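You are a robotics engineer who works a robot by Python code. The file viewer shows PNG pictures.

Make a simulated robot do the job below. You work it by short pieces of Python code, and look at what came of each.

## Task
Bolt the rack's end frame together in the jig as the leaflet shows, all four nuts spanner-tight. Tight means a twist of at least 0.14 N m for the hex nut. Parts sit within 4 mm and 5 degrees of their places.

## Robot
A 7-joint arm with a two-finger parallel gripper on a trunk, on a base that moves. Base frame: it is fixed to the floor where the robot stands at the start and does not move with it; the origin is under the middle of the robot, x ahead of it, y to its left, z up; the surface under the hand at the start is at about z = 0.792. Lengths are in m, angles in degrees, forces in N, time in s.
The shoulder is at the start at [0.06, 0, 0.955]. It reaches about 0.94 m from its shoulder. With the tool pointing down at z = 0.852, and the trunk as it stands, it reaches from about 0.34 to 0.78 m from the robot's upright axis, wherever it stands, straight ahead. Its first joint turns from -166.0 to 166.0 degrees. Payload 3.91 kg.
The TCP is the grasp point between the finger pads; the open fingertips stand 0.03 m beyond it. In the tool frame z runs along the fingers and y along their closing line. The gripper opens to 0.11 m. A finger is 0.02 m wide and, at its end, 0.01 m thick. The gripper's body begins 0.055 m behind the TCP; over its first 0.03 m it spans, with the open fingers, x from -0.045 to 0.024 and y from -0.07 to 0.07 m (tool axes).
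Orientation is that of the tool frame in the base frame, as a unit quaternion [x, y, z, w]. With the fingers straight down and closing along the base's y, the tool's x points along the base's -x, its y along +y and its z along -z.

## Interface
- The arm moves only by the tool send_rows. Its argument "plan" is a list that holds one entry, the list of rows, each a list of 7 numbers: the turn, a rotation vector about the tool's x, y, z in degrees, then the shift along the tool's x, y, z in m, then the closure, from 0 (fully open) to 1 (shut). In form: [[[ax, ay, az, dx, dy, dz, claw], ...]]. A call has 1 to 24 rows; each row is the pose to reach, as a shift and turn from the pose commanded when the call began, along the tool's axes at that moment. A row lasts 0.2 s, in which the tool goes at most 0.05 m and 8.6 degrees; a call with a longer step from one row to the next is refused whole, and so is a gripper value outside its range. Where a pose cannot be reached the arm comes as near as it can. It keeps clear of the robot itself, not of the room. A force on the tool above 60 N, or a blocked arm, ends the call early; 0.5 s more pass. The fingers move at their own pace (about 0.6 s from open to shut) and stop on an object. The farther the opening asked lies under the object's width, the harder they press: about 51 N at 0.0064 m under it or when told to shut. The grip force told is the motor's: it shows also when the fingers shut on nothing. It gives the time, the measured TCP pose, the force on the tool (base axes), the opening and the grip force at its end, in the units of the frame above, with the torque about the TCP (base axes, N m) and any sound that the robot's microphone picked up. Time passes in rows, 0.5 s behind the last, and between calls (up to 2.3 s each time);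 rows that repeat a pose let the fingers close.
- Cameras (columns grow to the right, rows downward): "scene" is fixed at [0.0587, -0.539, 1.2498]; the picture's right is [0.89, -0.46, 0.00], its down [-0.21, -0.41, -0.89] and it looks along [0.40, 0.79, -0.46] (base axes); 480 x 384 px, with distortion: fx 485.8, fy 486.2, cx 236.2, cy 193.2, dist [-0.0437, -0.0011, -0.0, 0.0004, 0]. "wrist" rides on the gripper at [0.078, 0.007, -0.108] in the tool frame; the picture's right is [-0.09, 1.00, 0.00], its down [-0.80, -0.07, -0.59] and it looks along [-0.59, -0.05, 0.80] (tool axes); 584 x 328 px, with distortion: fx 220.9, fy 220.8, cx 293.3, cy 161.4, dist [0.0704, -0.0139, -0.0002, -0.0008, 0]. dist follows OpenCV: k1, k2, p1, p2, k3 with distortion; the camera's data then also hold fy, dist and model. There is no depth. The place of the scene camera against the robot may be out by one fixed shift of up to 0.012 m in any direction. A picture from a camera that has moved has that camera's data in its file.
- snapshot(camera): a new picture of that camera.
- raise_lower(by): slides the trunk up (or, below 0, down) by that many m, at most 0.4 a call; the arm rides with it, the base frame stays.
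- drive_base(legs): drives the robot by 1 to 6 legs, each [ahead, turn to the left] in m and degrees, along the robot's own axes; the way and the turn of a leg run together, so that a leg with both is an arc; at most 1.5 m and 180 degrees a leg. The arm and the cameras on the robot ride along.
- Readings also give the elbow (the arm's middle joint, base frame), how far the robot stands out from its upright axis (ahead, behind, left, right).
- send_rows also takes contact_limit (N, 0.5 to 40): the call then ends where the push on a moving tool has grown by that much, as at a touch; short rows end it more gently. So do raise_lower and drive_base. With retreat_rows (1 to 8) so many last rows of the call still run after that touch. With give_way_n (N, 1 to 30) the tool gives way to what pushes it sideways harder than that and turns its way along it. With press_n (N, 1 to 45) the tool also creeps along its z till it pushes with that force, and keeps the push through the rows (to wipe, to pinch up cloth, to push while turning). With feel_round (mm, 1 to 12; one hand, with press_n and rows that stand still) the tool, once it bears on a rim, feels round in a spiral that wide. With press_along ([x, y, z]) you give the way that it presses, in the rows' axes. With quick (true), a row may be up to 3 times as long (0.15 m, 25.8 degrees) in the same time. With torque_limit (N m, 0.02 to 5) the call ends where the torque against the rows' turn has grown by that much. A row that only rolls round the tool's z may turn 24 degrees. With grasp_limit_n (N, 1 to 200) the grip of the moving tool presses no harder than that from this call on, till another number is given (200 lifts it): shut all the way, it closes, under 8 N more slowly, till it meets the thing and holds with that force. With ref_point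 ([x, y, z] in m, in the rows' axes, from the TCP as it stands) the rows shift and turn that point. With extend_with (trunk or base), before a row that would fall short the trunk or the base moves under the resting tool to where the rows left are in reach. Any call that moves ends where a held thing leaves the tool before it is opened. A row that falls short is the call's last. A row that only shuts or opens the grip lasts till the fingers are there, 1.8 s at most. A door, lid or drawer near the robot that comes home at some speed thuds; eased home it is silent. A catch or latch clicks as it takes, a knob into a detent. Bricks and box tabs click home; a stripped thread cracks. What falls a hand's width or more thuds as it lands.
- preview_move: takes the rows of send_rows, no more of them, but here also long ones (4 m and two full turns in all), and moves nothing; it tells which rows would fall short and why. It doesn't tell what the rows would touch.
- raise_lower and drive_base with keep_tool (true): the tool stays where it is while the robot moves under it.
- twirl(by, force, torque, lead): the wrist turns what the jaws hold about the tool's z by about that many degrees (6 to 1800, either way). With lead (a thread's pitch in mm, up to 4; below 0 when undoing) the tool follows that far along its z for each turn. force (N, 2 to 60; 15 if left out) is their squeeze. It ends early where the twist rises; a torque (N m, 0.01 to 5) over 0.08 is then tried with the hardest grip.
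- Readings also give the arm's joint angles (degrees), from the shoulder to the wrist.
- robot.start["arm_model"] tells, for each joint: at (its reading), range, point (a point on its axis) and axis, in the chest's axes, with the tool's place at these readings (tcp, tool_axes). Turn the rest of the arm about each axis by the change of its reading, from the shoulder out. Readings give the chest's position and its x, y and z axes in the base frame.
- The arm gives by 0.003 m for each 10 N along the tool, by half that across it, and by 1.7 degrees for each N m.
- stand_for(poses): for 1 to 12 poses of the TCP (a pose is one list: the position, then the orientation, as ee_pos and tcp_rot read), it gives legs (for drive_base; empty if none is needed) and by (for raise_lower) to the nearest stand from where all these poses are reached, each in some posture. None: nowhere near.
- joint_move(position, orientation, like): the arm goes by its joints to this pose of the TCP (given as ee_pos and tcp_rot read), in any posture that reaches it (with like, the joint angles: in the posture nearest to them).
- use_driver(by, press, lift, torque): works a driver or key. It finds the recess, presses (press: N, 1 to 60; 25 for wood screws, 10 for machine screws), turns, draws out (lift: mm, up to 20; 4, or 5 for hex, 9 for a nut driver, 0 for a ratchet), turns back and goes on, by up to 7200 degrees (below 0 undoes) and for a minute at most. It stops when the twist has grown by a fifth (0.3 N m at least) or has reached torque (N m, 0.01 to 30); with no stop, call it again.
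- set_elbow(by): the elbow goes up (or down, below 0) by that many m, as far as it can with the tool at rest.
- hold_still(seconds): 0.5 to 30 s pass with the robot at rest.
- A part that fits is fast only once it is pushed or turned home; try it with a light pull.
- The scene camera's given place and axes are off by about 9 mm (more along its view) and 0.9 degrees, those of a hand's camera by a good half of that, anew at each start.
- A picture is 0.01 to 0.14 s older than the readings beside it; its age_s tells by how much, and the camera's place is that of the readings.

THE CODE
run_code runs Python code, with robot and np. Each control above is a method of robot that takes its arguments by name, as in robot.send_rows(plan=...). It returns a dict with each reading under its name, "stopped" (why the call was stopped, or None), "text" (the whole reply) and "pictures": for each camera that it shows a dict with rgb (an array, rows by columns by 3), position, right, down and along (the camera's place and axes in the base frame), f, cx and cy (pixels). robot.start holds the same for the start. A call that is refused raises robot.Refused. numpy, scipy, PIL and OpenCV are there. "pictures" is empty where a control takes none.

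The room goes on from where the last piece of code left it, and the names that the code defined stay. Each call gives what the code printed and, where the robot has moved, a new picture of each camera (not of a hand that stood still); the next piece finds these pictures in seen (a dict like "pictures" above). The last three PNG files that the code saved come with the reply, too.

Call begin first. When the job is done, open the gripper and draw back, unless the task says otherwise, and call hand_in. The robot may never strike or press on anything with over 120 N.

Request:
begin()

```text
The code runs in /workdir/runs/start0.
time_s: 0.0
ee_pos: [0.3388, 0.2345, 1.096]
tcp_rot: [-0.001, 1.0, 0.001, 0.001]
ft_force: [-0.3, -0.7, 0.6]
ft_torque: [0.0, -0.05, 0.0]
gripper_width: 0.1099
grip_force: 0.0
joint angles: [-19.4, -3.8, 19.4, 105.5, 1.3, 78.1, 38.5]
elbow: [0.0629, 0.0139, 1.3348]
trunk travel left (down, up): [-0.4, 0.21]
robot x, y, heading: [0.0037, 0.0039, 0.1]
stands out: [0.394, 0.25, 0.304, 0.258]
chest position: [0.0005, 0.0012, 0.9562]
chest axes: [[1.0, 0.0, 0.0], [0.0, 1.0, -0.0001], [0.0, 0.0001, 1.0]]
at 0 s; pictures: scene, wrist
```

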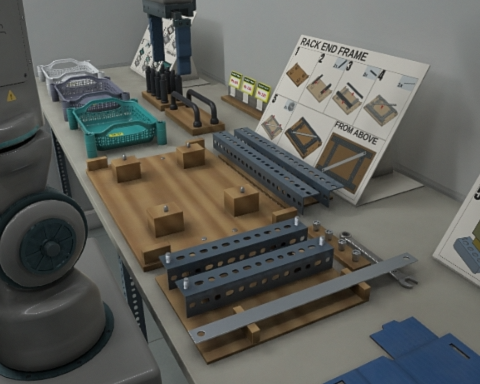

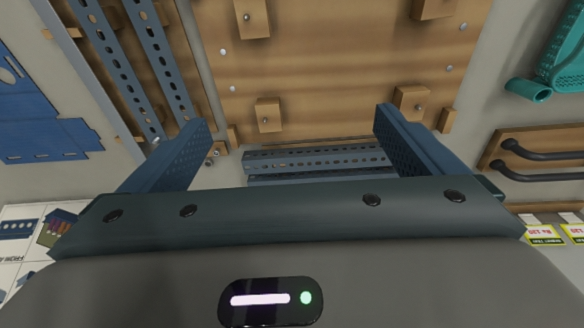

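```python
import numpy as np, cv2
from PIL import Image
s=robot.start
for k,v in s.items():
    if k not in('pictures',): print(k, v)
for c,p in s['pictures'].items():
    print(c,{k:v for k,v in p.items() if k!='rgb'})
im=s['pictures']['scene']['rgb']
Image.fromarray(im).resize((1440,1152),Image.BICUBIC).save('a.png')
Image.fromarray(im[20:220,240:440]).resize((1200,1200),Image.BICUBIC).save('b.png')
Image.fromarray(s['pictures']['wrist']['rgb']).resize((1752,984),Image.BICUBIC).save('c.png')
```

```text
stopped None
text time_s: 0.0
ee_pos: [0.3388, 0.2345, 1.096]
tcp_rot: [-0.001, 1.0, 0.001, 0.001]
ft_force: [-0.3, -0.7, 0.6]
ft_torque: [0.0, -0.05, 0.0]
gripper_width: 0.1099
grip_force: 0.0
joint angles: [-19.4, -3.8, 19.4, 105.5, 1.3, 78.1, 38.5]
elbow: [0.0629, 0.0139, 1.3348]
trunk travel left (down, up): [-0.4, 0.21]
robot x, y, heading: [0.0037, 0.0039, 0.1]
stands out: [0.394, 0.25, 0.304, 0.258]
chest position: [0.0005, 0.0012, 0.9562]
chest axes: [[1.0, 0.0, 0.0], [0.0, 1.0, -0.0001], [0.0, 0.0001, 1.0]]
time_s 0.0
ee_pos [0.3388, 0.2345, 1.096]
tcp_rot [-0.001, 1.0, 0.001, 0.001]
ft_force [-0.3, -0.7, 0.6]
ft_torque [0.0, -0.05, 0.0]
gripper_width 0.1099
grip_force 0.0
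joint angles [-19.4, -3.8, 19.4, 105.5, 1.3, 78.1, 38.5]
elbow [0.0629, 0.0139, 1.3348]
trunk travel left (down, up) [-0.4, 0.21]
robot x, y, heading [0.0037, 0.0039, 0.1]
stands out [0.394, 0.25, 0.304, 0.258]
chest position [0.0005, 0.0012, 0.9562]
chest axes [[1.0, 0.0, 0.0], [0.0, 1.0, -0.0001], [0.0, 0.0001, 1.0]]
arm_model {'at': [-19.43, -3.85, 19.37, 105.52, 1.31, 78.12, 38.49], 'range': [[-164.0, 164.0], [-84.0, 118.0], [-147.0, 147.0], [2.0, 147.0], [-164.0, 164.0], [-115.0, 115.0], [-172.0, 172.0]], 'point': [[0.06, -0.0001, -0.1599], [0.06, -0.0001, 0.0001], [0.0528, -0.0027, 0.1138], [0.0653, 0.015, 0.3816], [0.1567, 0.0887, 0.3955], [0.339, 0.2337, 0.3465], [0.339, 0.2337, 0.2765]], 'axis': [[0.0, 0.0001, -1.0], [-0.3327, 0.943, 0.0001], [-0.0632, -0.0224, 0.9977], [-0.6259, 0.7796, -0.0221], [0.7659, 0.6091, -0.2059], [-0.6224, 0.7827, 0.0002], [-0.0001, 0.0001, -1.0]], 'slides': [False, False, False, False, False, False, False], 'tcp': [0.3389, 0.2337, 0.1415], 'tool_axes': [[-1.0, 0.0, 0.0001], [0.0, 1.0, 0.0001], [-0.0001, 0.0001, -1.0]]}
scene {'position': array([ 0.0587, -0.539 ,  1.2498]), 'right': array([ 0.8902, -0.4556,  0.    ]), 'down': array([-0.2115, -0.4133, -0.8857]), 'along': array([ 0.4035,  0.7884, -0.4643]), 'f': 485.8, 'cx': 236.2, 'cy': 193.2, 'fy': 486.2, 'dist': array([-0.0437, -0.0011, -0.    ,  0.0004,  0.    ]), 'model': 'radial', 'age_s': 0.044}
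wrist {'position': array([0.2608, 0.2406, 1.2026]), 'right': array([ 8.89e-02,  9.96e-01, -4.00e-04]), 'down': array([ 0.8012, -0.0713,  0.5942]), 'along': array([ 0.5919, -0.0531, -0.8043]), 'f': 220.9, 'cx': 293.3, 'cy': 161.4, 'fy': 220.8, 'dist': array([ 0.0704, -0.0139, -0.0002, -0.0008,  0.    ]), 'model': 'radial', 'age_s': 0.039}
at 0 s; pictures: a.png, b.png, c.png
```

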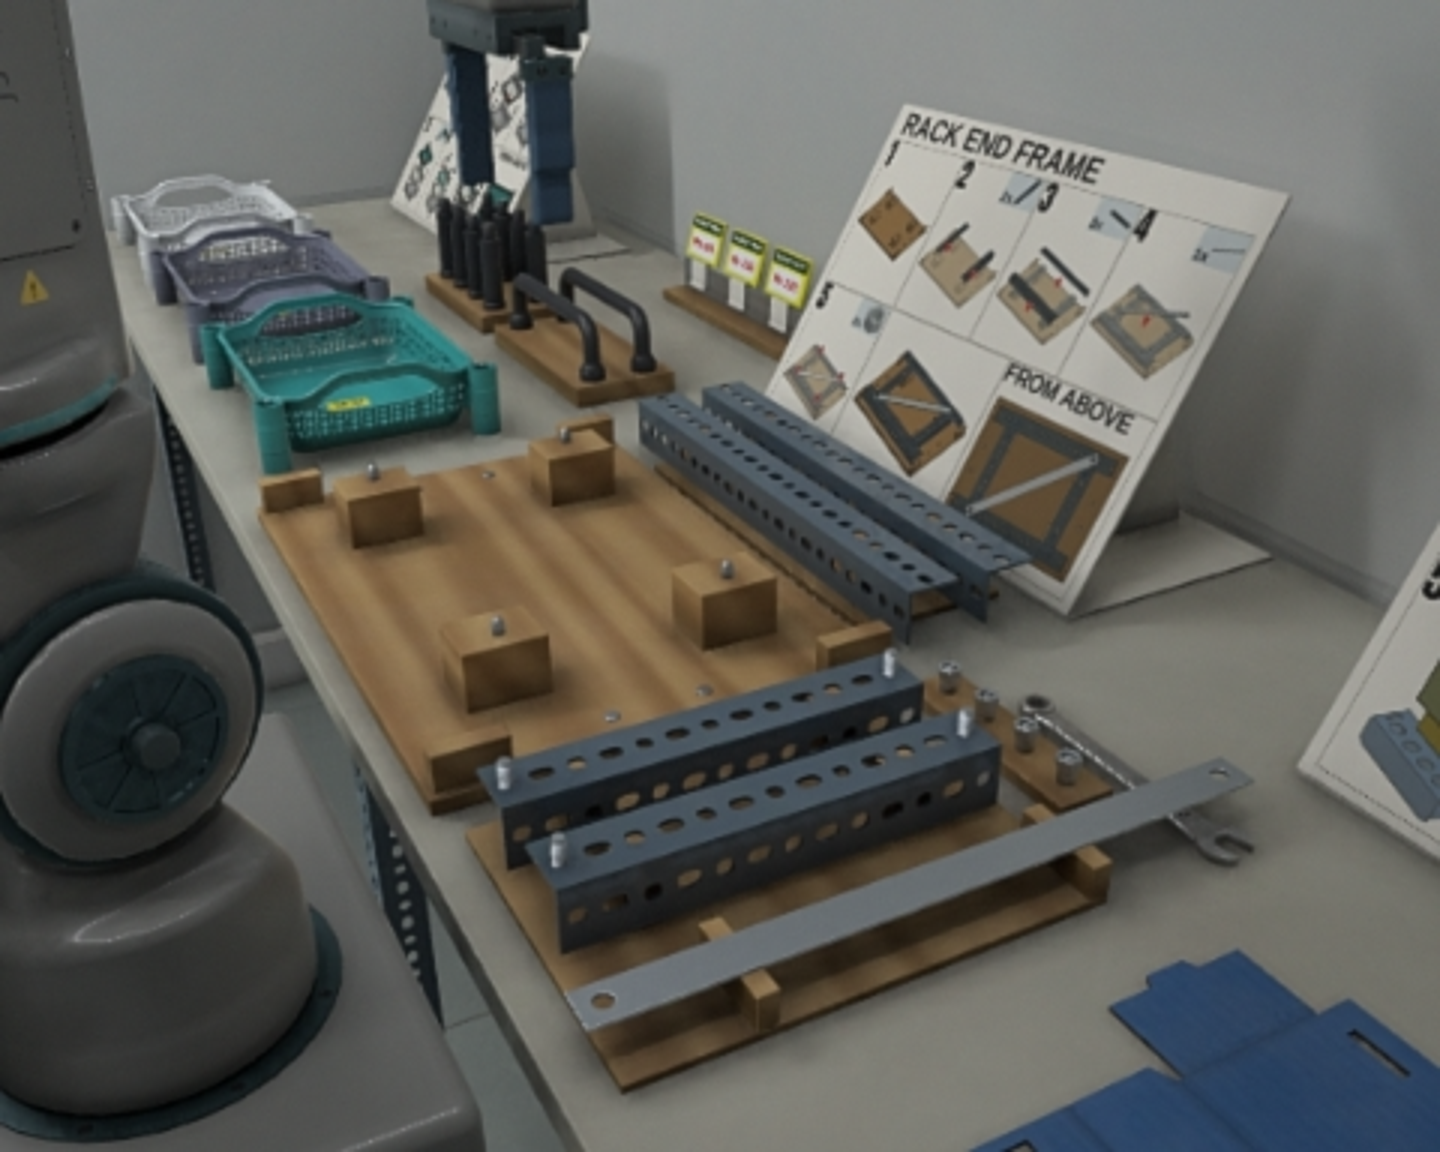

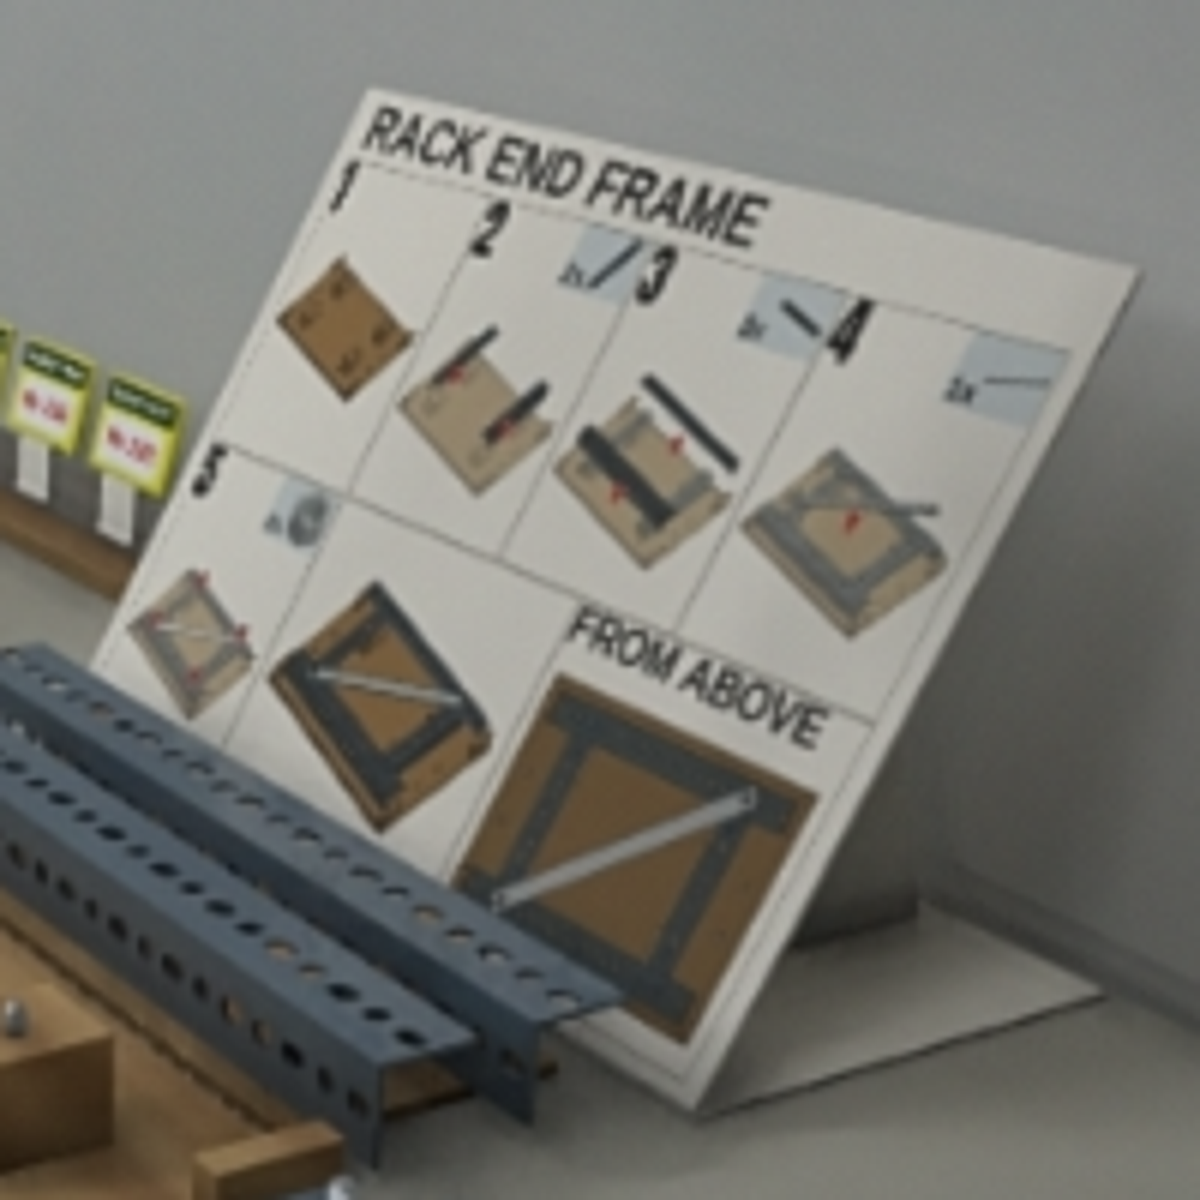

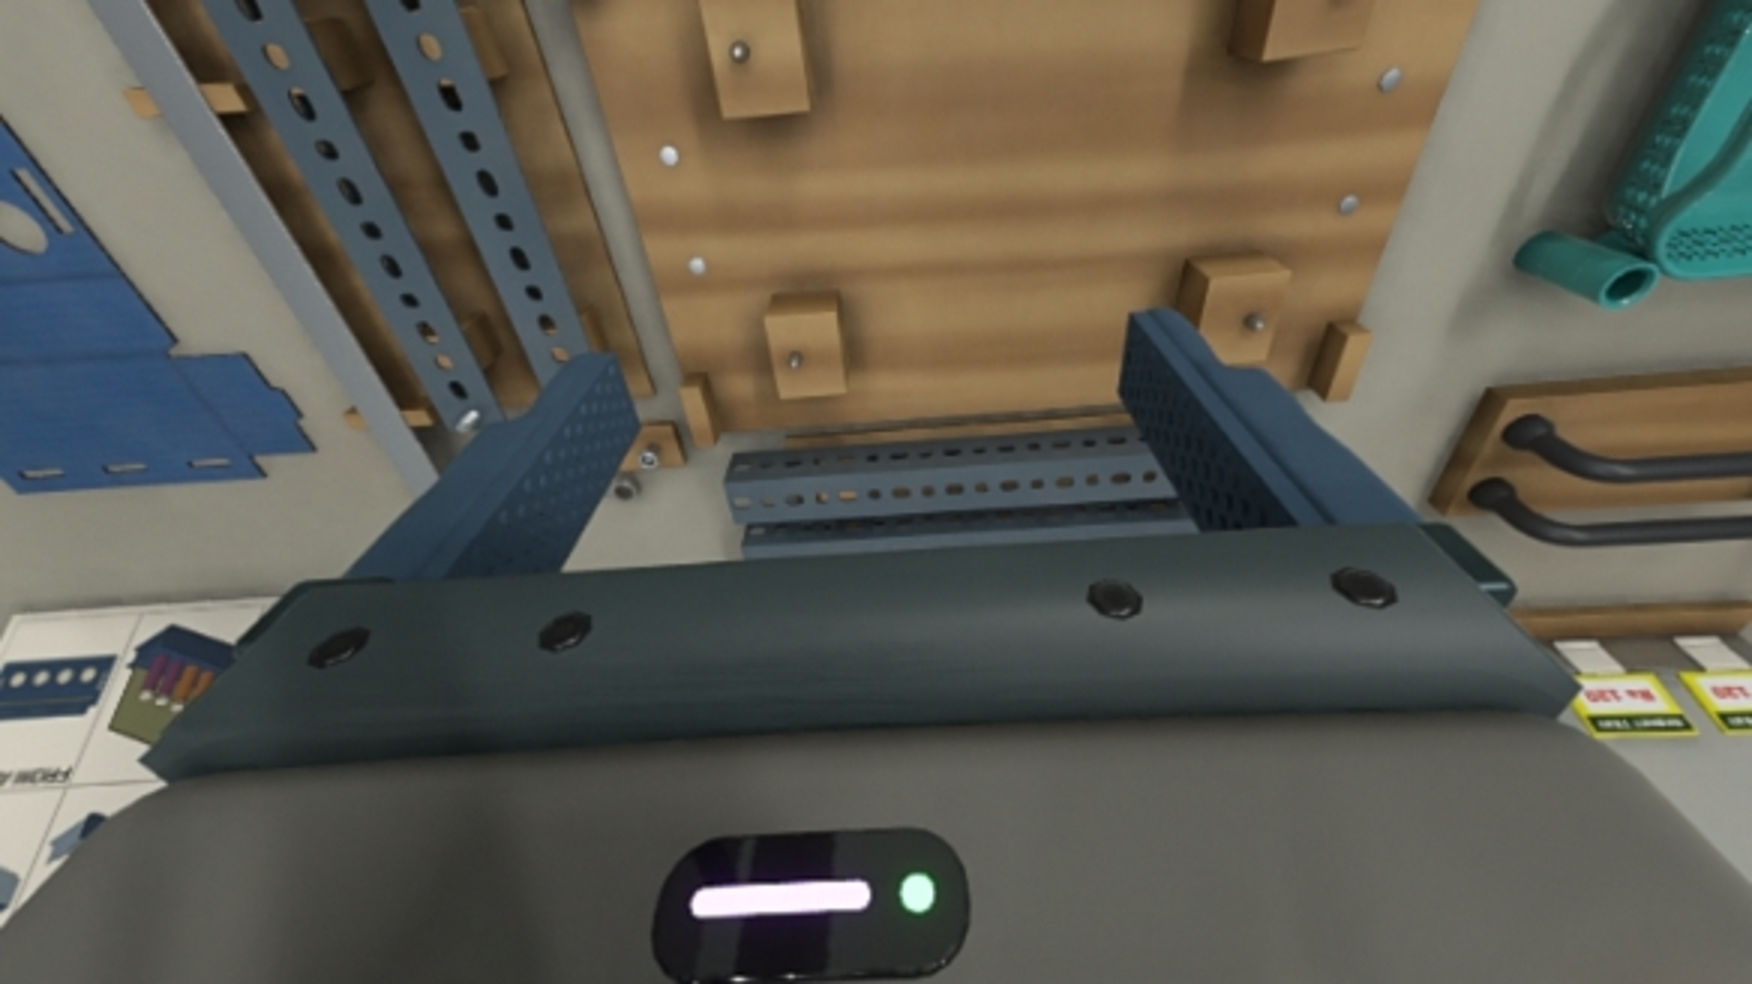

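```python
from scipy.spatial.transform import Rotation as Rot, Slerp
import pickle, os, time
np.set_printoptions(precision=4, suppress=True, linewidth=150)
def ray(p,u,v):
    K=np.array([[p['f'],0,p['cx']],[0,p.get('fy',p['f']),p['cy']],[0,0,1]])
    n=cv2.undistortPointsIter(np.array([[[u,v]]],float),K,np.array(p['dist'],float),None,None,(3,50,1e-9))[0,0]
    d=n[0]*np.array(p['right'])+n[1]*np.array(p['down'])+np.array(p['along'])
    return np.array(p['position']),d/np.linalg.norm(d)
def onz(p,u,v,z):
    o,d=ray(p,u,v); return o+d*(z-o[2])/d[2]
def proj(p,X):
    X=np.atleast_2d(np.array(X,float))-np.array(p['position'])
    c=np.stack([X@p['right'],X@p['down'],X@p['along']],1)
    x=c[:,0]/c[:,2]; y=c[:,1]/c[:,2]; r2=x*x+y*y
    k1,k2,p1,p2,k3=p['dist']
    f=1+k1*r2+k2*r2**2+k3*r2**3
    xd=x*f+2*p1*x*y+p2*(r2+2*x*x); yd=y*f+p1*(r2+2*y*y)+2*p2*x*y
    return np.stack([p['f']*xd+p['cx'],p.get('fy',p['f'])*yd+p['cy']],1)
def tri(obs):
    A=np.zeros((3,3));b=np.zeros(3)
    for p,u,v in obs:
        o,d=ray(p,u,v);M=np.eye(3)-np.outer(d,d);A+=M;b+=M@o
    X=np.linalg.solve(A,b)
    return X,[np.round(proj(p,X)[0]-[u,v],1) for p,u,v in obs]
S0=robot.start['pictures']['scene'];W0=robot.start['pictures']['wrist']
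f3=lambda u,v:((u+0.5)/3-0.5,(v+0.5)/3-0.5)
for n,a,b in [('pin near right',(497,620),(740,50)),('pin far right',(727,563),(795,360)),('pin far left',(565,432),(1255,322)),('screw1',(612,716),(669,155)),('screw2',(703,691),(697,265)),('nut1',(949,670),(650,460)),('stud',(964,712),(462,425))]:
    print(n,tri([(S0,*f3(*a)),(W0,*f3(*b))]))
for n,a,z in [('leaf br',(1068,615),0.78),('leaf2',(1298,768),0.78),('jig nr',(432,806),0.792),('jig nl',(260,512),0.792),('spanner',(1040,708),0.785),('spanner2',(1225,845),0.785),('brace1',(602,1000),0.81),('brace2',(1220,772),0.81)]:
    print(n,onz(S0,*f3(*a),z))
```

```text
pin near right (array([0.2824, 0.1742, 0.8372]), [array([-1.4,  0.3]), array([-0.1,  2.2])])
pin far right (array([0.4334, 0.1733, 0.8391]), [array([-0.9,  0.6]), array([-0.1,  1.1])])
pin far left (array([0.4362, 0.4423, 0.8309]), [array([ 0.1, -0. ]), array([ 0.1, -0.2])])
screw1 (array([0.3284, 0.1159, 0.7911]), [array([-1.3,  0.4]), array([0. , 1.5])])
screw2 (array([0.3878, 0.1156, 0.7913]), [array([-0.8,  0.4]), array([-0. ,  0.9])])
nut1 (array([0.5176, 0.0504, 0.805 ]), [array([-0.5,  0.4]), array([-0. ,  0.5])])
stud (array([ 0.4593, -0.0381,  0.8428]), [array([-1.2,  1. ]), array([-0.1,  1.3])])
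leaf br [0.657  0.1061 0.78  ]
leaf2 [ 0.6577 -0.0931  0.78  ]
jig nr [0.2114 0.0785 0.792 ]
jig nl [0.2078 0.4896 0.792 ]
spanner [0.5625 0.0174 0.785 ]
spanner2 [ 0.565 -0.13   0.785]
brace1 [ 0.2276 -0.1096  0.81  ]
brace2 [ 0.5802 -0.1051  0.81  ]
at 0 s; pictures: none, as the robot has not moved
```

```python
ST={'r':robot.start,'claw':0.0}
R0=Rot.from_matrix(np.array([[-1,0,0],[0,1,0],[0,0,-1.]]))
def ori(yaw=0,pitch=0,roll=0):
    # pitch>0: fingers lean toward +x (before yaw)
    return Rot.from_euler('z',yaw,degrees=True)*Rot.from_euler('x',roll,degrees=True)*Rot.from_euler('y',-pitch,degrees=True)*R0
def cur():
    r=ST['r'];return np.array(r['ee_pos'],float),Rot.from_quat(r['tcp_rot'])
ST['cmd']=cur()
def rep(r,tag=''):
    e=(Rot.from_quat(r['tcp_rot'])*R0.inv()).as_euler('xyz',degrees=True)
    print(tag,'t',r['time_s'],'p',r['ee_pos'],'rpy',np.round(e,1),'F',r['ft_force'],'T',r['ft_torque'],'w',r['gripper_width'],'g',r['grip_force'],'stop',r['stopped'])
    for l in r['text'].split('\n'):
        if not any(l.startswith(k) for k in ('time_s','ee_pos','tcp_rot','ft_force','ft_torque','gripper_width','grip_force','joint angles','elbow','trunk travel','robot x','stands out','chest','at ')): print('   >',l)
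def took(r,sync=True):
    ST['r']=r
    if sync: ST['cmd']=cur()
    return r
def mkrows(poses):
    p0,r0=ST['cmd'];rows=[]
    for p,R,c in poses:
        rows.append([float(x) for x in list((r0.inv()*R).as_rotvec(degrees=True))+list(r0.inv().apply(np.array(p)-p0))+[c]])
    return rows
def send(poses,quiet=False,**kw):
    r=robot.send_rows(plan=[mkrows(poses)],**kw)
    ST['r']=r; ST['claw']=poses[-1][2]
    if r['stopped'] or any(k in kw for k in('press_n','give_way_n')): ST['cmd']=cur()
    else: ST['cmd']=(np.array(poses[-1][0],float),poses[-1][1])
    if not quiet: rep(r)
    return r
def line(p0,r0,p1,r1,c,step=0.03,astep=7):
    p0=np.array(p0,float);p1=np.array(p1,float)
    rv=(r0.inv()*r1).as_rotvec()
    n=int(max(1,np.ceil(np.linalg.norm(p1-p0)/step-1e-6),np.ceil(np.degrees(np.linalg.norm(rv))/astep-1e-6)))
    return [(p0+(p1-p0)*i/n,r0*Rot.from_rotvec(rv*i/n),c) for i in range(1,n+1)]
def goto(p=None,R=None,c=None,step=0.03,astep=7,hold=1,quiet=False,**kw):
    p0,r0=ST['cmd']
    if p is None:p=p0
    if R is None:R=r0
    if c is None:c=ST['claw']
    ps=line(p0,r0,p,R,c,step,astep); ps+= [ps[-1]]*hold
    while ps:
        r=send(ps[:24],quiet=True,**kw);ps=ps[24:]
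        if r['stopped']:break
    if not quiet or r['stopped']: rep(r)
    return r
def rel(d,**kw): return goto(ST['cmd'][0]+np.array(d,float),**kw)
def prev(p,R):
    r=robot.preview_move(plan=[mkrows([(p,R,ST['claw'])])]);print(r['text'])
PIC={}
def snap(name=None,cam='wrist'):
    p=robot.snapshot(camera=cam)['pictures'][cam]
    if name: PIC[name]=p
    return p
def show(p,fn,box=None,k=3,rot=False,pts=None,grid=0):
    im=p['rgb'] if isinstance(p,dict) else p
    if box is None: box=(0,0,im.shape[1],im.shape[0])
    x0,y0,x1,y1=[int(b) for b in box]
    x0=max(x0,0);y0=max(y0,0)
    o=cv2.resize(np.ascontiguousarray(im[y0:y1,x0:x1]),None,fx=k,fy=k,interpolation=cv2.INTER_CUBIC)
    if grid:
        for x in range((x0//grid+1)*grid,x1,grid):
            X=int((x-x0+.5)*k);cv2.line(o,(X,0),(X,8),(255,255,0),1);cv2.putText(o,str(x),(X-12,20),0,0.4,(255,255,0),1)
        for y in range((y0//grid+1)*grid,y1,grid):
            Y=int((y-y0+.5)*k);cv2.line(o,(0,Y),(8,Y),(255,255,0),1);cv2.putText(o,str(y),(10,Y+4),0,0.4,(255,255,0),1)
    if pts is not None:
        for u,v in pts:
            cv2.drawMarker(o,(int(round((u-x0+.5)*k-.5)),int(round((v-y0+.5)*k-.5))),(255,0,0),cv2.MARKER_CROSS,9,1)
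    if rot:o=o[::-1,::-1]
    Image.fromarray(o).save(fn);return o
print(ori(0,45).as_matrix())
prev([0.58,0.27,1.02],ori(0,45))
r=goto([0.58,0.27,1.02],ori(0,45))
print(r['joint angles'],r['pictures'].keys())
show(snap('leaf1'),'a.png',rot=True)
```

```text
[[-0.7071  0.      0.7071]
 [ 0.      1.      0.    ]
 [-0.7071  0.     -0.7071]]
every row is in reach
 t 2.4 p [0.581, 0.2709, 1.0211] rpy [ -0.1 -44.7  -0.1] F [-0.1, -0.3, -0.1] T [0.01, 0.03, 0.02] w 0.1099 g 0.1 stop None
   > joints allow a turn about the tool's z of: [100.0, -260.0]
[-26.8, 16.5, 11.0, 103.6, -55.6, 34.4, 76.7] dict_keys([])
at 2 s; pictures: scene, wrist, a.png
```

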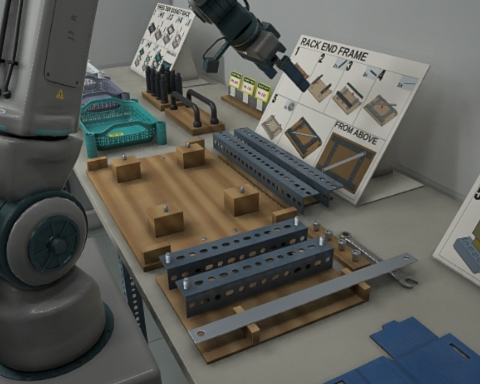

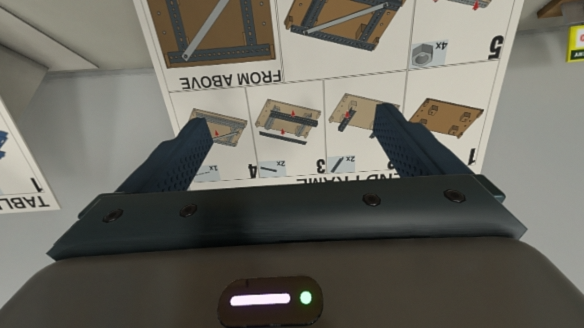

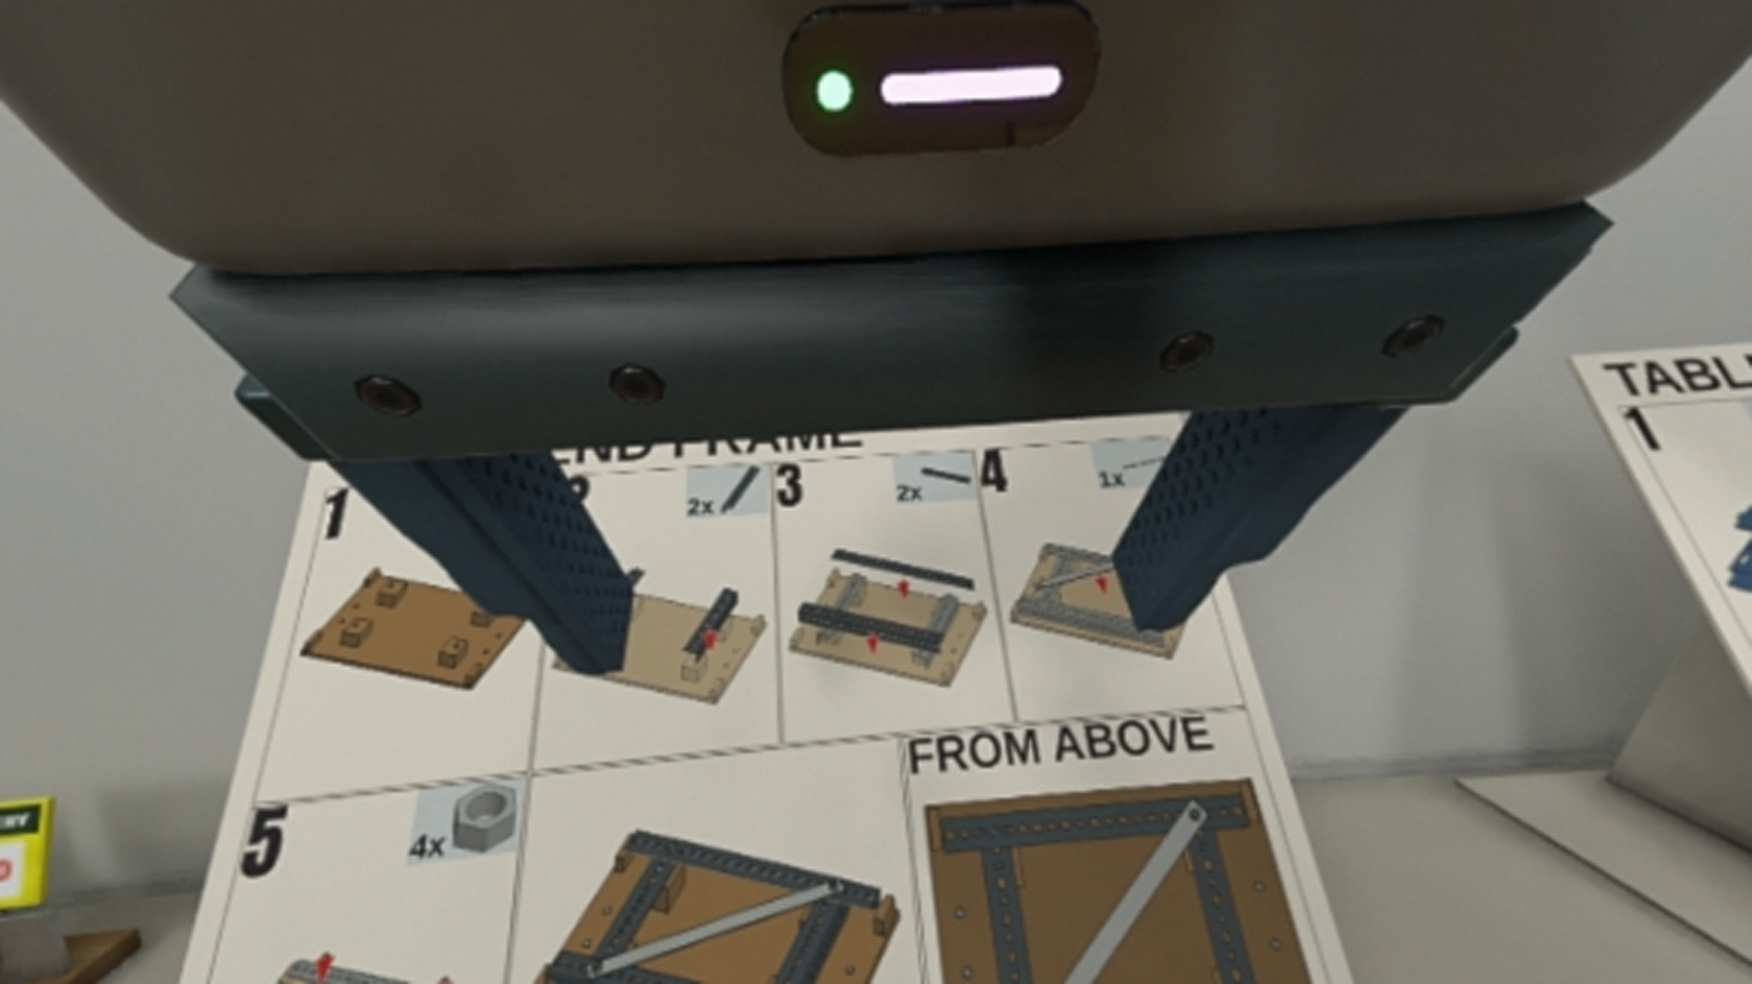

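```python
fr=lambda u,v:f3(1751-u,983-v)
L=PIC['leaf1']
P=[]
for n,a,b in [('5',(824,294),(265,842)),('fromabove tl',(998,397),(923,805)),('fromabove tr',(1133,456),(1250,778)),('1',(892,154),(335,513)),('4',(1143,226),(993,470))]:
    X,e=tri([(S0,*f3(*a)),(L,*fr(*b))]);print(n,X,e);P.append(X)
r=goto([0.61,0.21,0.93],ori(0,40))
show(snap('leaf2'),'a.png',rot=True)
```

```text
5 [0.7003 0.4979 0.8908] [array([ 0.4, -0.6]), array([ 0.6, -1.9])]
fromabove tl [0.6988 0.2523 0.8781] [array([ 0.1, -0.1]), array([-0. , -0.2])]
fromabove tr [0.703  0.1162 0.8793] [array([-0.8,  1.3]), array([0.7, 2.5])]
1 [0.7581 0.4942 1.0043] [array([-0.1, -0.7]), array([-0.8, -1.3])]
4 [0.7682 0.2016 1.0051] [array([-0.1,  0.6]), array([0.2, 0.8])]
 t 3.8 p [0.6081, 0.2102, 0.9314] rpy [ -0.3 -40.    0.1] F [-0.3, 0.7, 0.7] T [0.01, 0.0, 0.03] w 0.1099 g 0.0 stop None
   > joints allow a turn about the tool's z of: [200.0, -260.0]
at 4 s; pictures: scene, wrist, a.png
```

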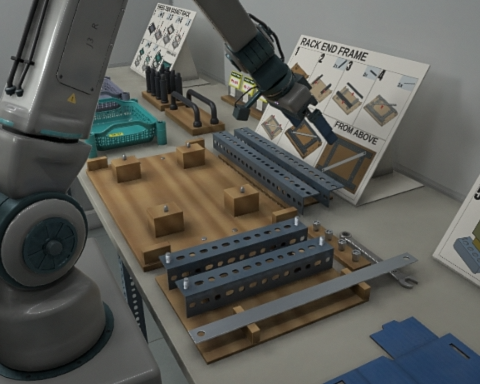

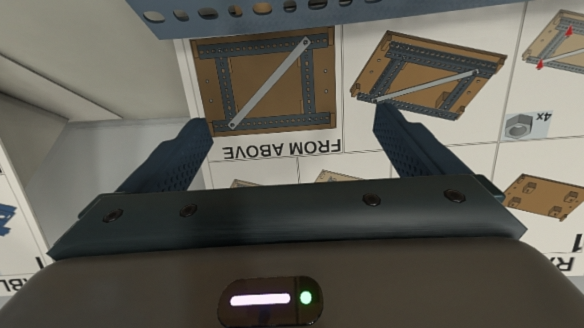

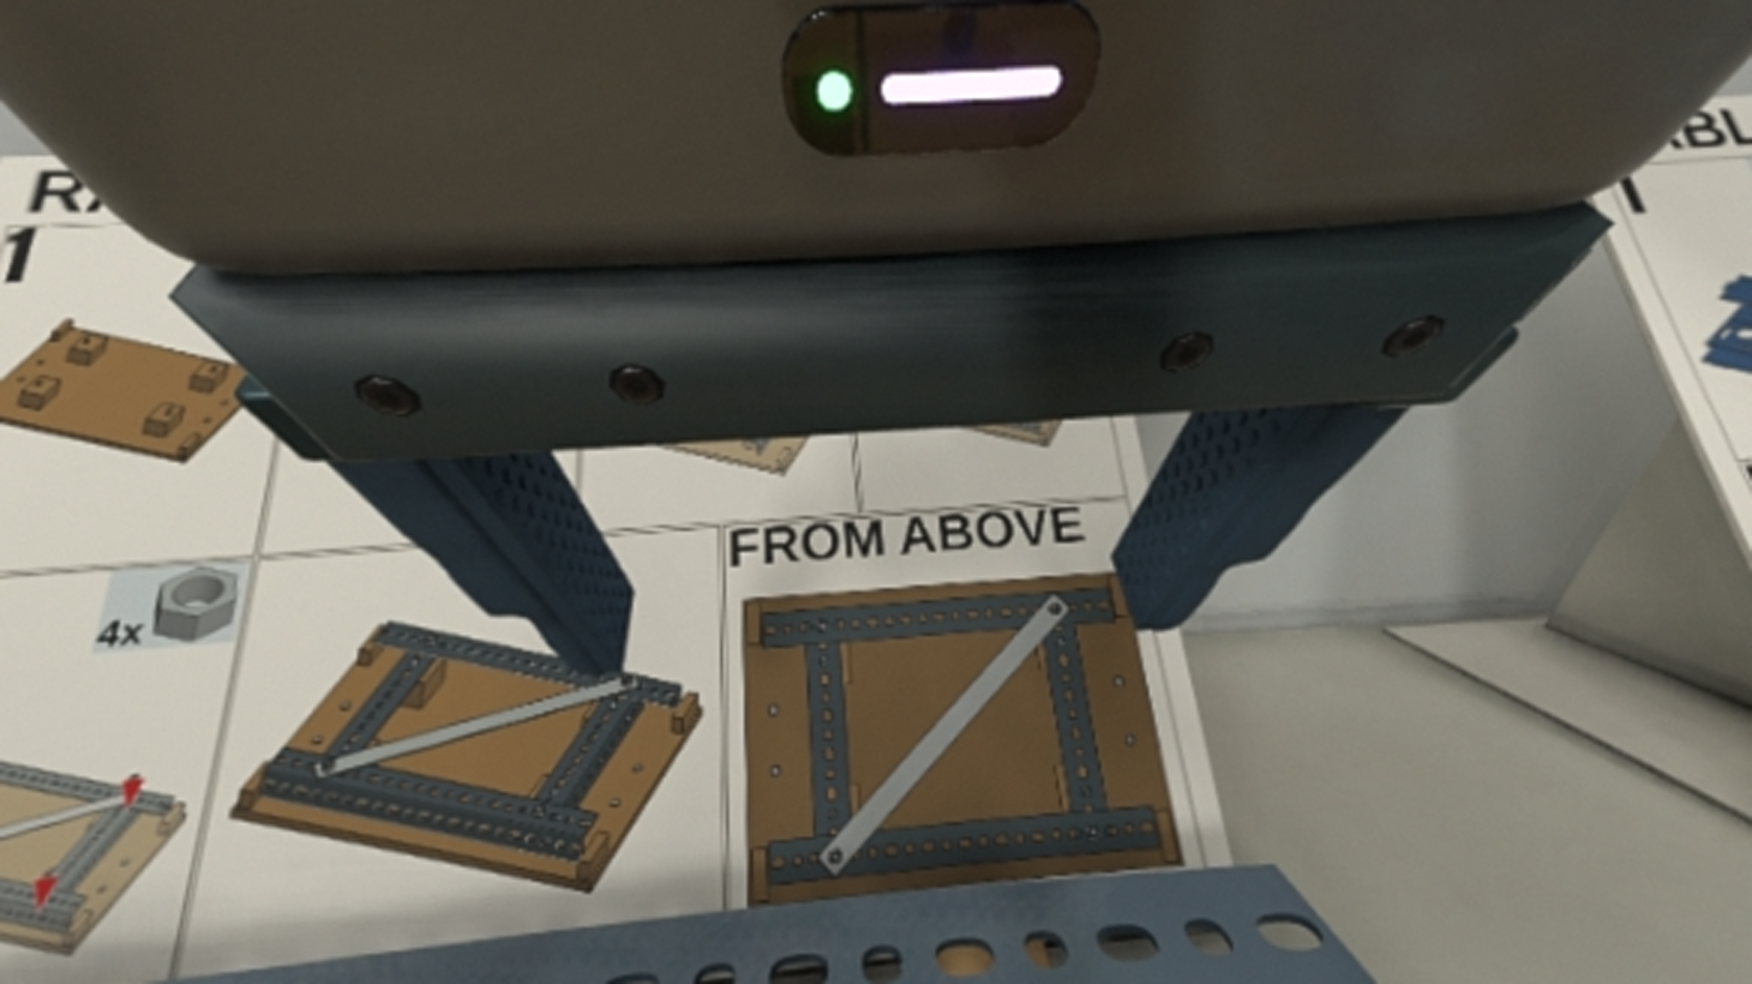

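```python
show(PIC['leaf2'],'a.png',box=(180,15,360,150),k=7,rot=True)
r=goto([0.635,0.32,0.925],ori(0,35))
show(snap('leaf3'),'b.png',box=(150,0,450,170),k=5,rot=True)
r=goto([0.60,0.32,1.0],ori(0,45))
r=goto([0.70,0.31,1.035],ori(0,42))
show(snap('leaf4'),'c.png',box=(100,0,500,190),k=4,rot=True)
```

```text
t 5.2 p [0.6364, 0.3193, 0.922] rpy [ -0.4 -34.9  -0. ] F [-0.8, -0.1, -0.6] T [-0.01, 0.02, 0.05] w 0.1099 g 0.0 stop None
   > joints allow a turn about the tool's z of: [180.0, -250.0]
 t 6.4 p [0.6023, 0.3185, 1.0009] rpy [ -0.3 -44.7   0.1] F [0.3, -0.6, -1.1] T [-0.02, 0.0, 0.01] w 0.1099 g 0.0 stop None
   > joints allow a turn about the tool's z of: [180.0, -260.0]
 t 7.6 p [0.701, 0.3079, 1.035] rpy [ -0.2 -41.7  -0. ] F [0.0, -0.2, 0.1] T [-0.04, 0.01, -0.05] w 0.1099 g 0.1 stop None
   > joints allow a turn about the tool's z of: [170.0, -240.0]
at 8 s; pictures: scene, wrist, a.png, b.png, c.png
```

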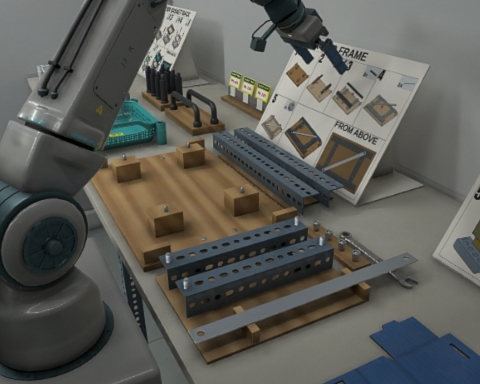

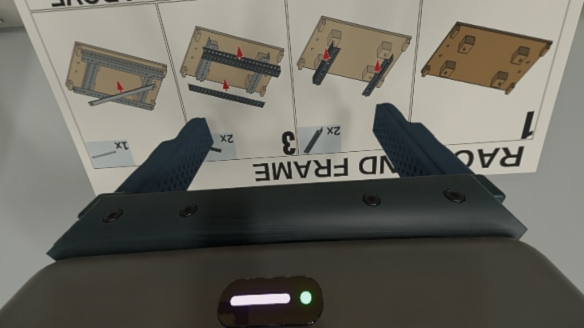

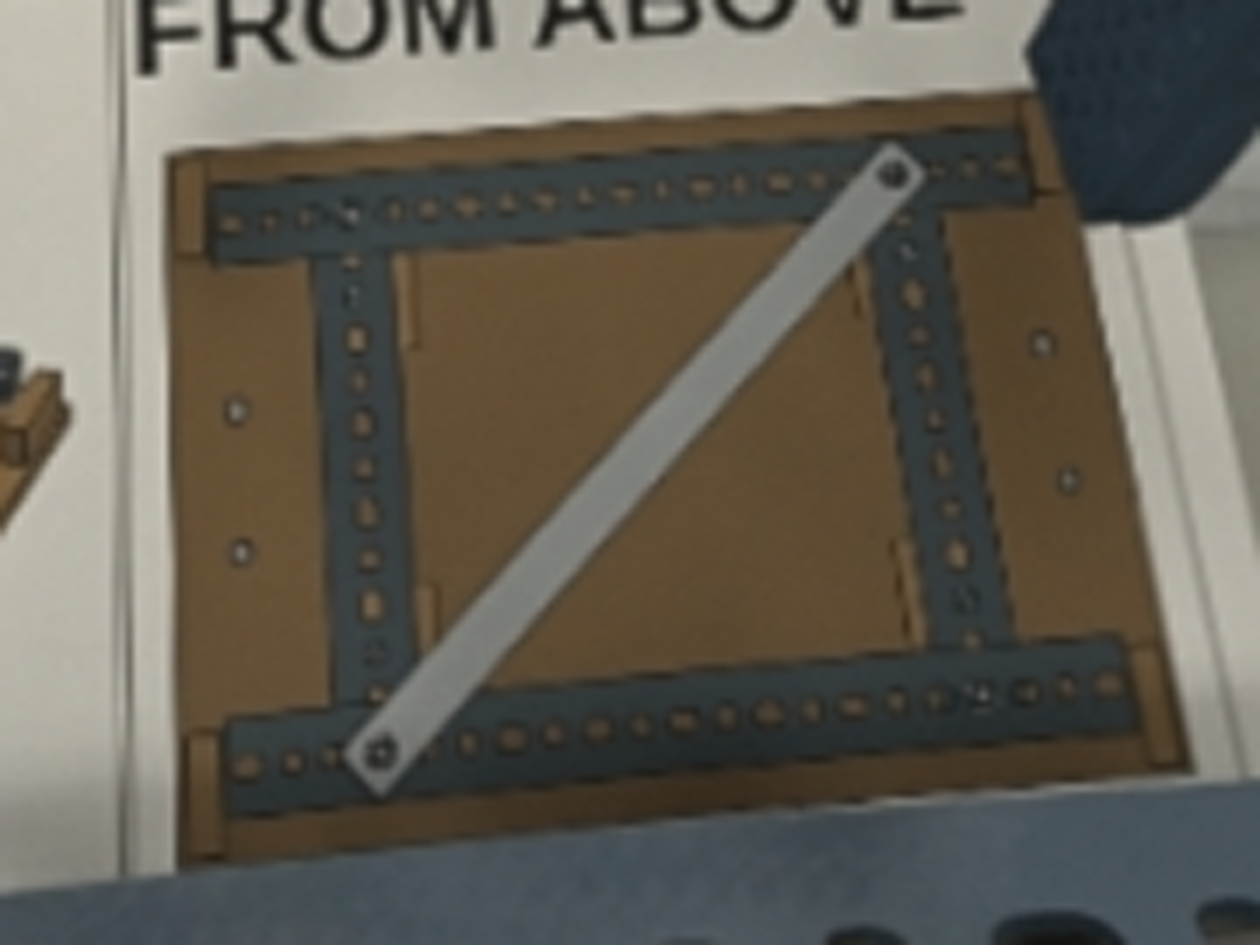

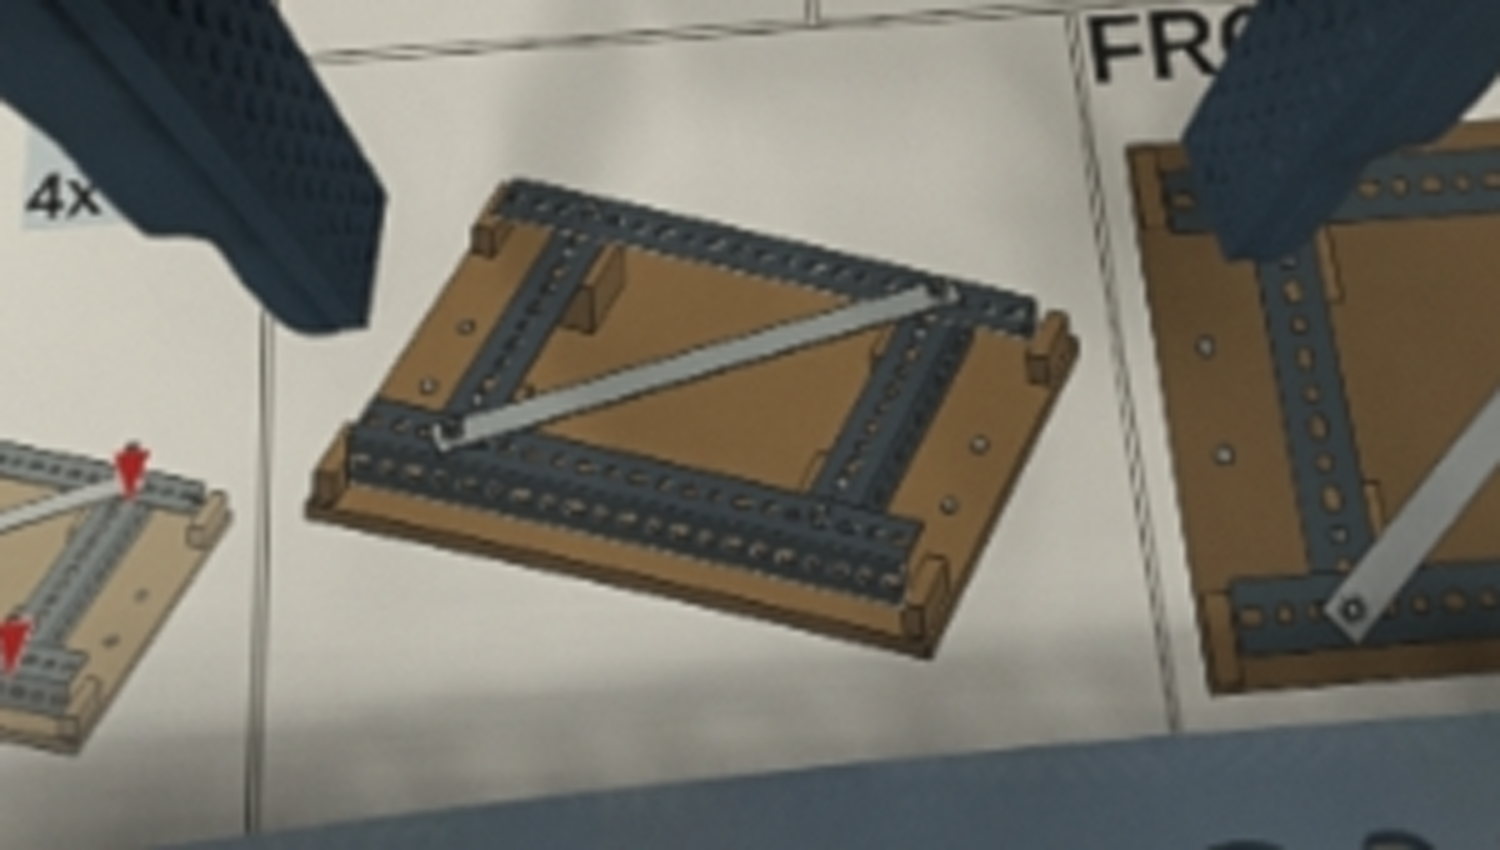

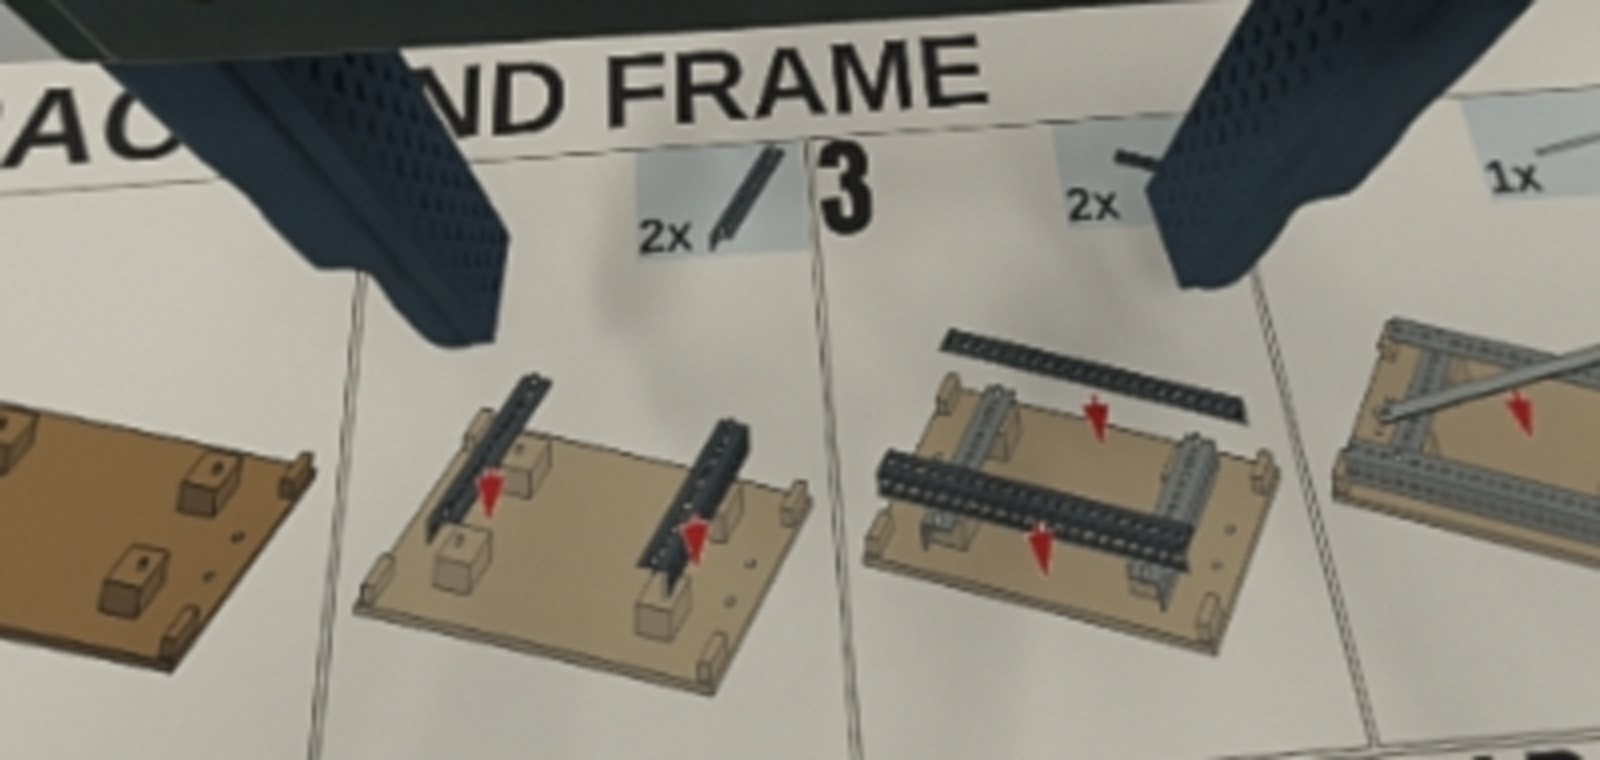

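```python
r=goto([0.45,0.25,1.06],ori(0,0))
r=took(robot.hold_still(seconds=1),False);rep(r);print(r['text'])
def pose(p,R): return [float(x) for x in list(p)+list(R.as_quat())]
ps=[pose([0.24,0.174,0.865],ori(0)),pose([0.24,0.174,0.865],ori(90)),pose([0.48,0.44,0.865],ori(0)),pose([0.61,0.31,0.85],ori(90)),pose([0.35,0.02,0.84],ori(0)),pose([0.35,-0.04,0.84],ori(0)),pose([0.4,-0.11,0.83],ori(0)),pose([0.56,-0.06,0.81],ori(90)),pose([0.24,0.31,0.85],ori(90)),pose([0.24,0.10,0.865],ori(90))]
print(robot.stand_for(poses=ps)['text'])
for p in ps:
    print(p[:3],robot.stand_for(poses=[p])['text'])
```

```text
t 10.0 p [0.4514, 0.2487, 1.059] rpy [-0.3  0.1  0.2] F [-0.3, -0.2, -0.6] T [-0.02, 0.0, 0.02] w 0.1099 g 0.1 stop None
   > joints allow a turn about the tool's z of: [140.0, -260.0]
 t 11.0 p [0.4515, 0.2485, 1.0592] rpy [-0.3  0.1  0.1] F [0.1, 0.9, -0.3] T [0.0, -0.03, 0.02] w 0.1099 g 0.0 stop None
   > mean force: [-0.16, 0.0, -0.18]
time_s: 11.0
ee_pos: [0.4515, 0.2485, 1.0592]
tcp_rot: [-0.001, 1.0, -0.003, -0.001]
ft_force: [0.1, 0.9, -0.3]
mean force: [-0.16, 0.0, -0.18]
ft_torque: [0.0, -0.03, 0.02]
gripper_width: 0.1099
grip_force: 0.0
joint angles: [-7.8, 13.6, 30.0, 92.9, -7.2, 75.6, 38.8]
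elbow: [0.1796, 0.0362, 1.3176]
trunk travel left (down, up): [-0.4, 0.21]
robot x, y, heading: [0.0037, 0.0039, 0.1]
stands out: [0.506, 0.25, 0.32, 0.258]
chest position: [0.0005, 0.0012, 0.9562]
chest axes: [[1.0, 0.0, 0.0], [0.0, 1.0, -0.0001], [0.0, 0.0001, 1.0]]
legs: [[0.0, -90.0], [-0.075, 0.0], [0.0, 90.0]]
by: -0.1
[0.24, 0.174, 0.865] legs: []
by: -0.1
[0.24, 0.174, 0.865] legs: []
by: -0.1
[0.48, 0.44, 0.865] legs: [[0.0, -90.0], [-0.075, 0.0], [0.0, 90.0]]
by: 0.0
[0.61, 0.31, 0.85] legs: [[0.0, -90.0], [-0.15, 0.0], [0.0, 90.0]]
by: 0.0
[0.35, 0.02, 0.84] legs: []
by: 0.0
[0.35, -0.04, 0.84] legs: []
by: 0.0
[0.4, -0.11, 0.83] legs: []
by: 0.0
[0.56, -0.06, 0.81] legs: []
by: 0.0
[0.24, 0.31, 0.85] legs: []
by: 0.0
[0.24, 0.1, 0.865] legs: []
by: -0.1
at 11 s; pictures: scene, wrist
```

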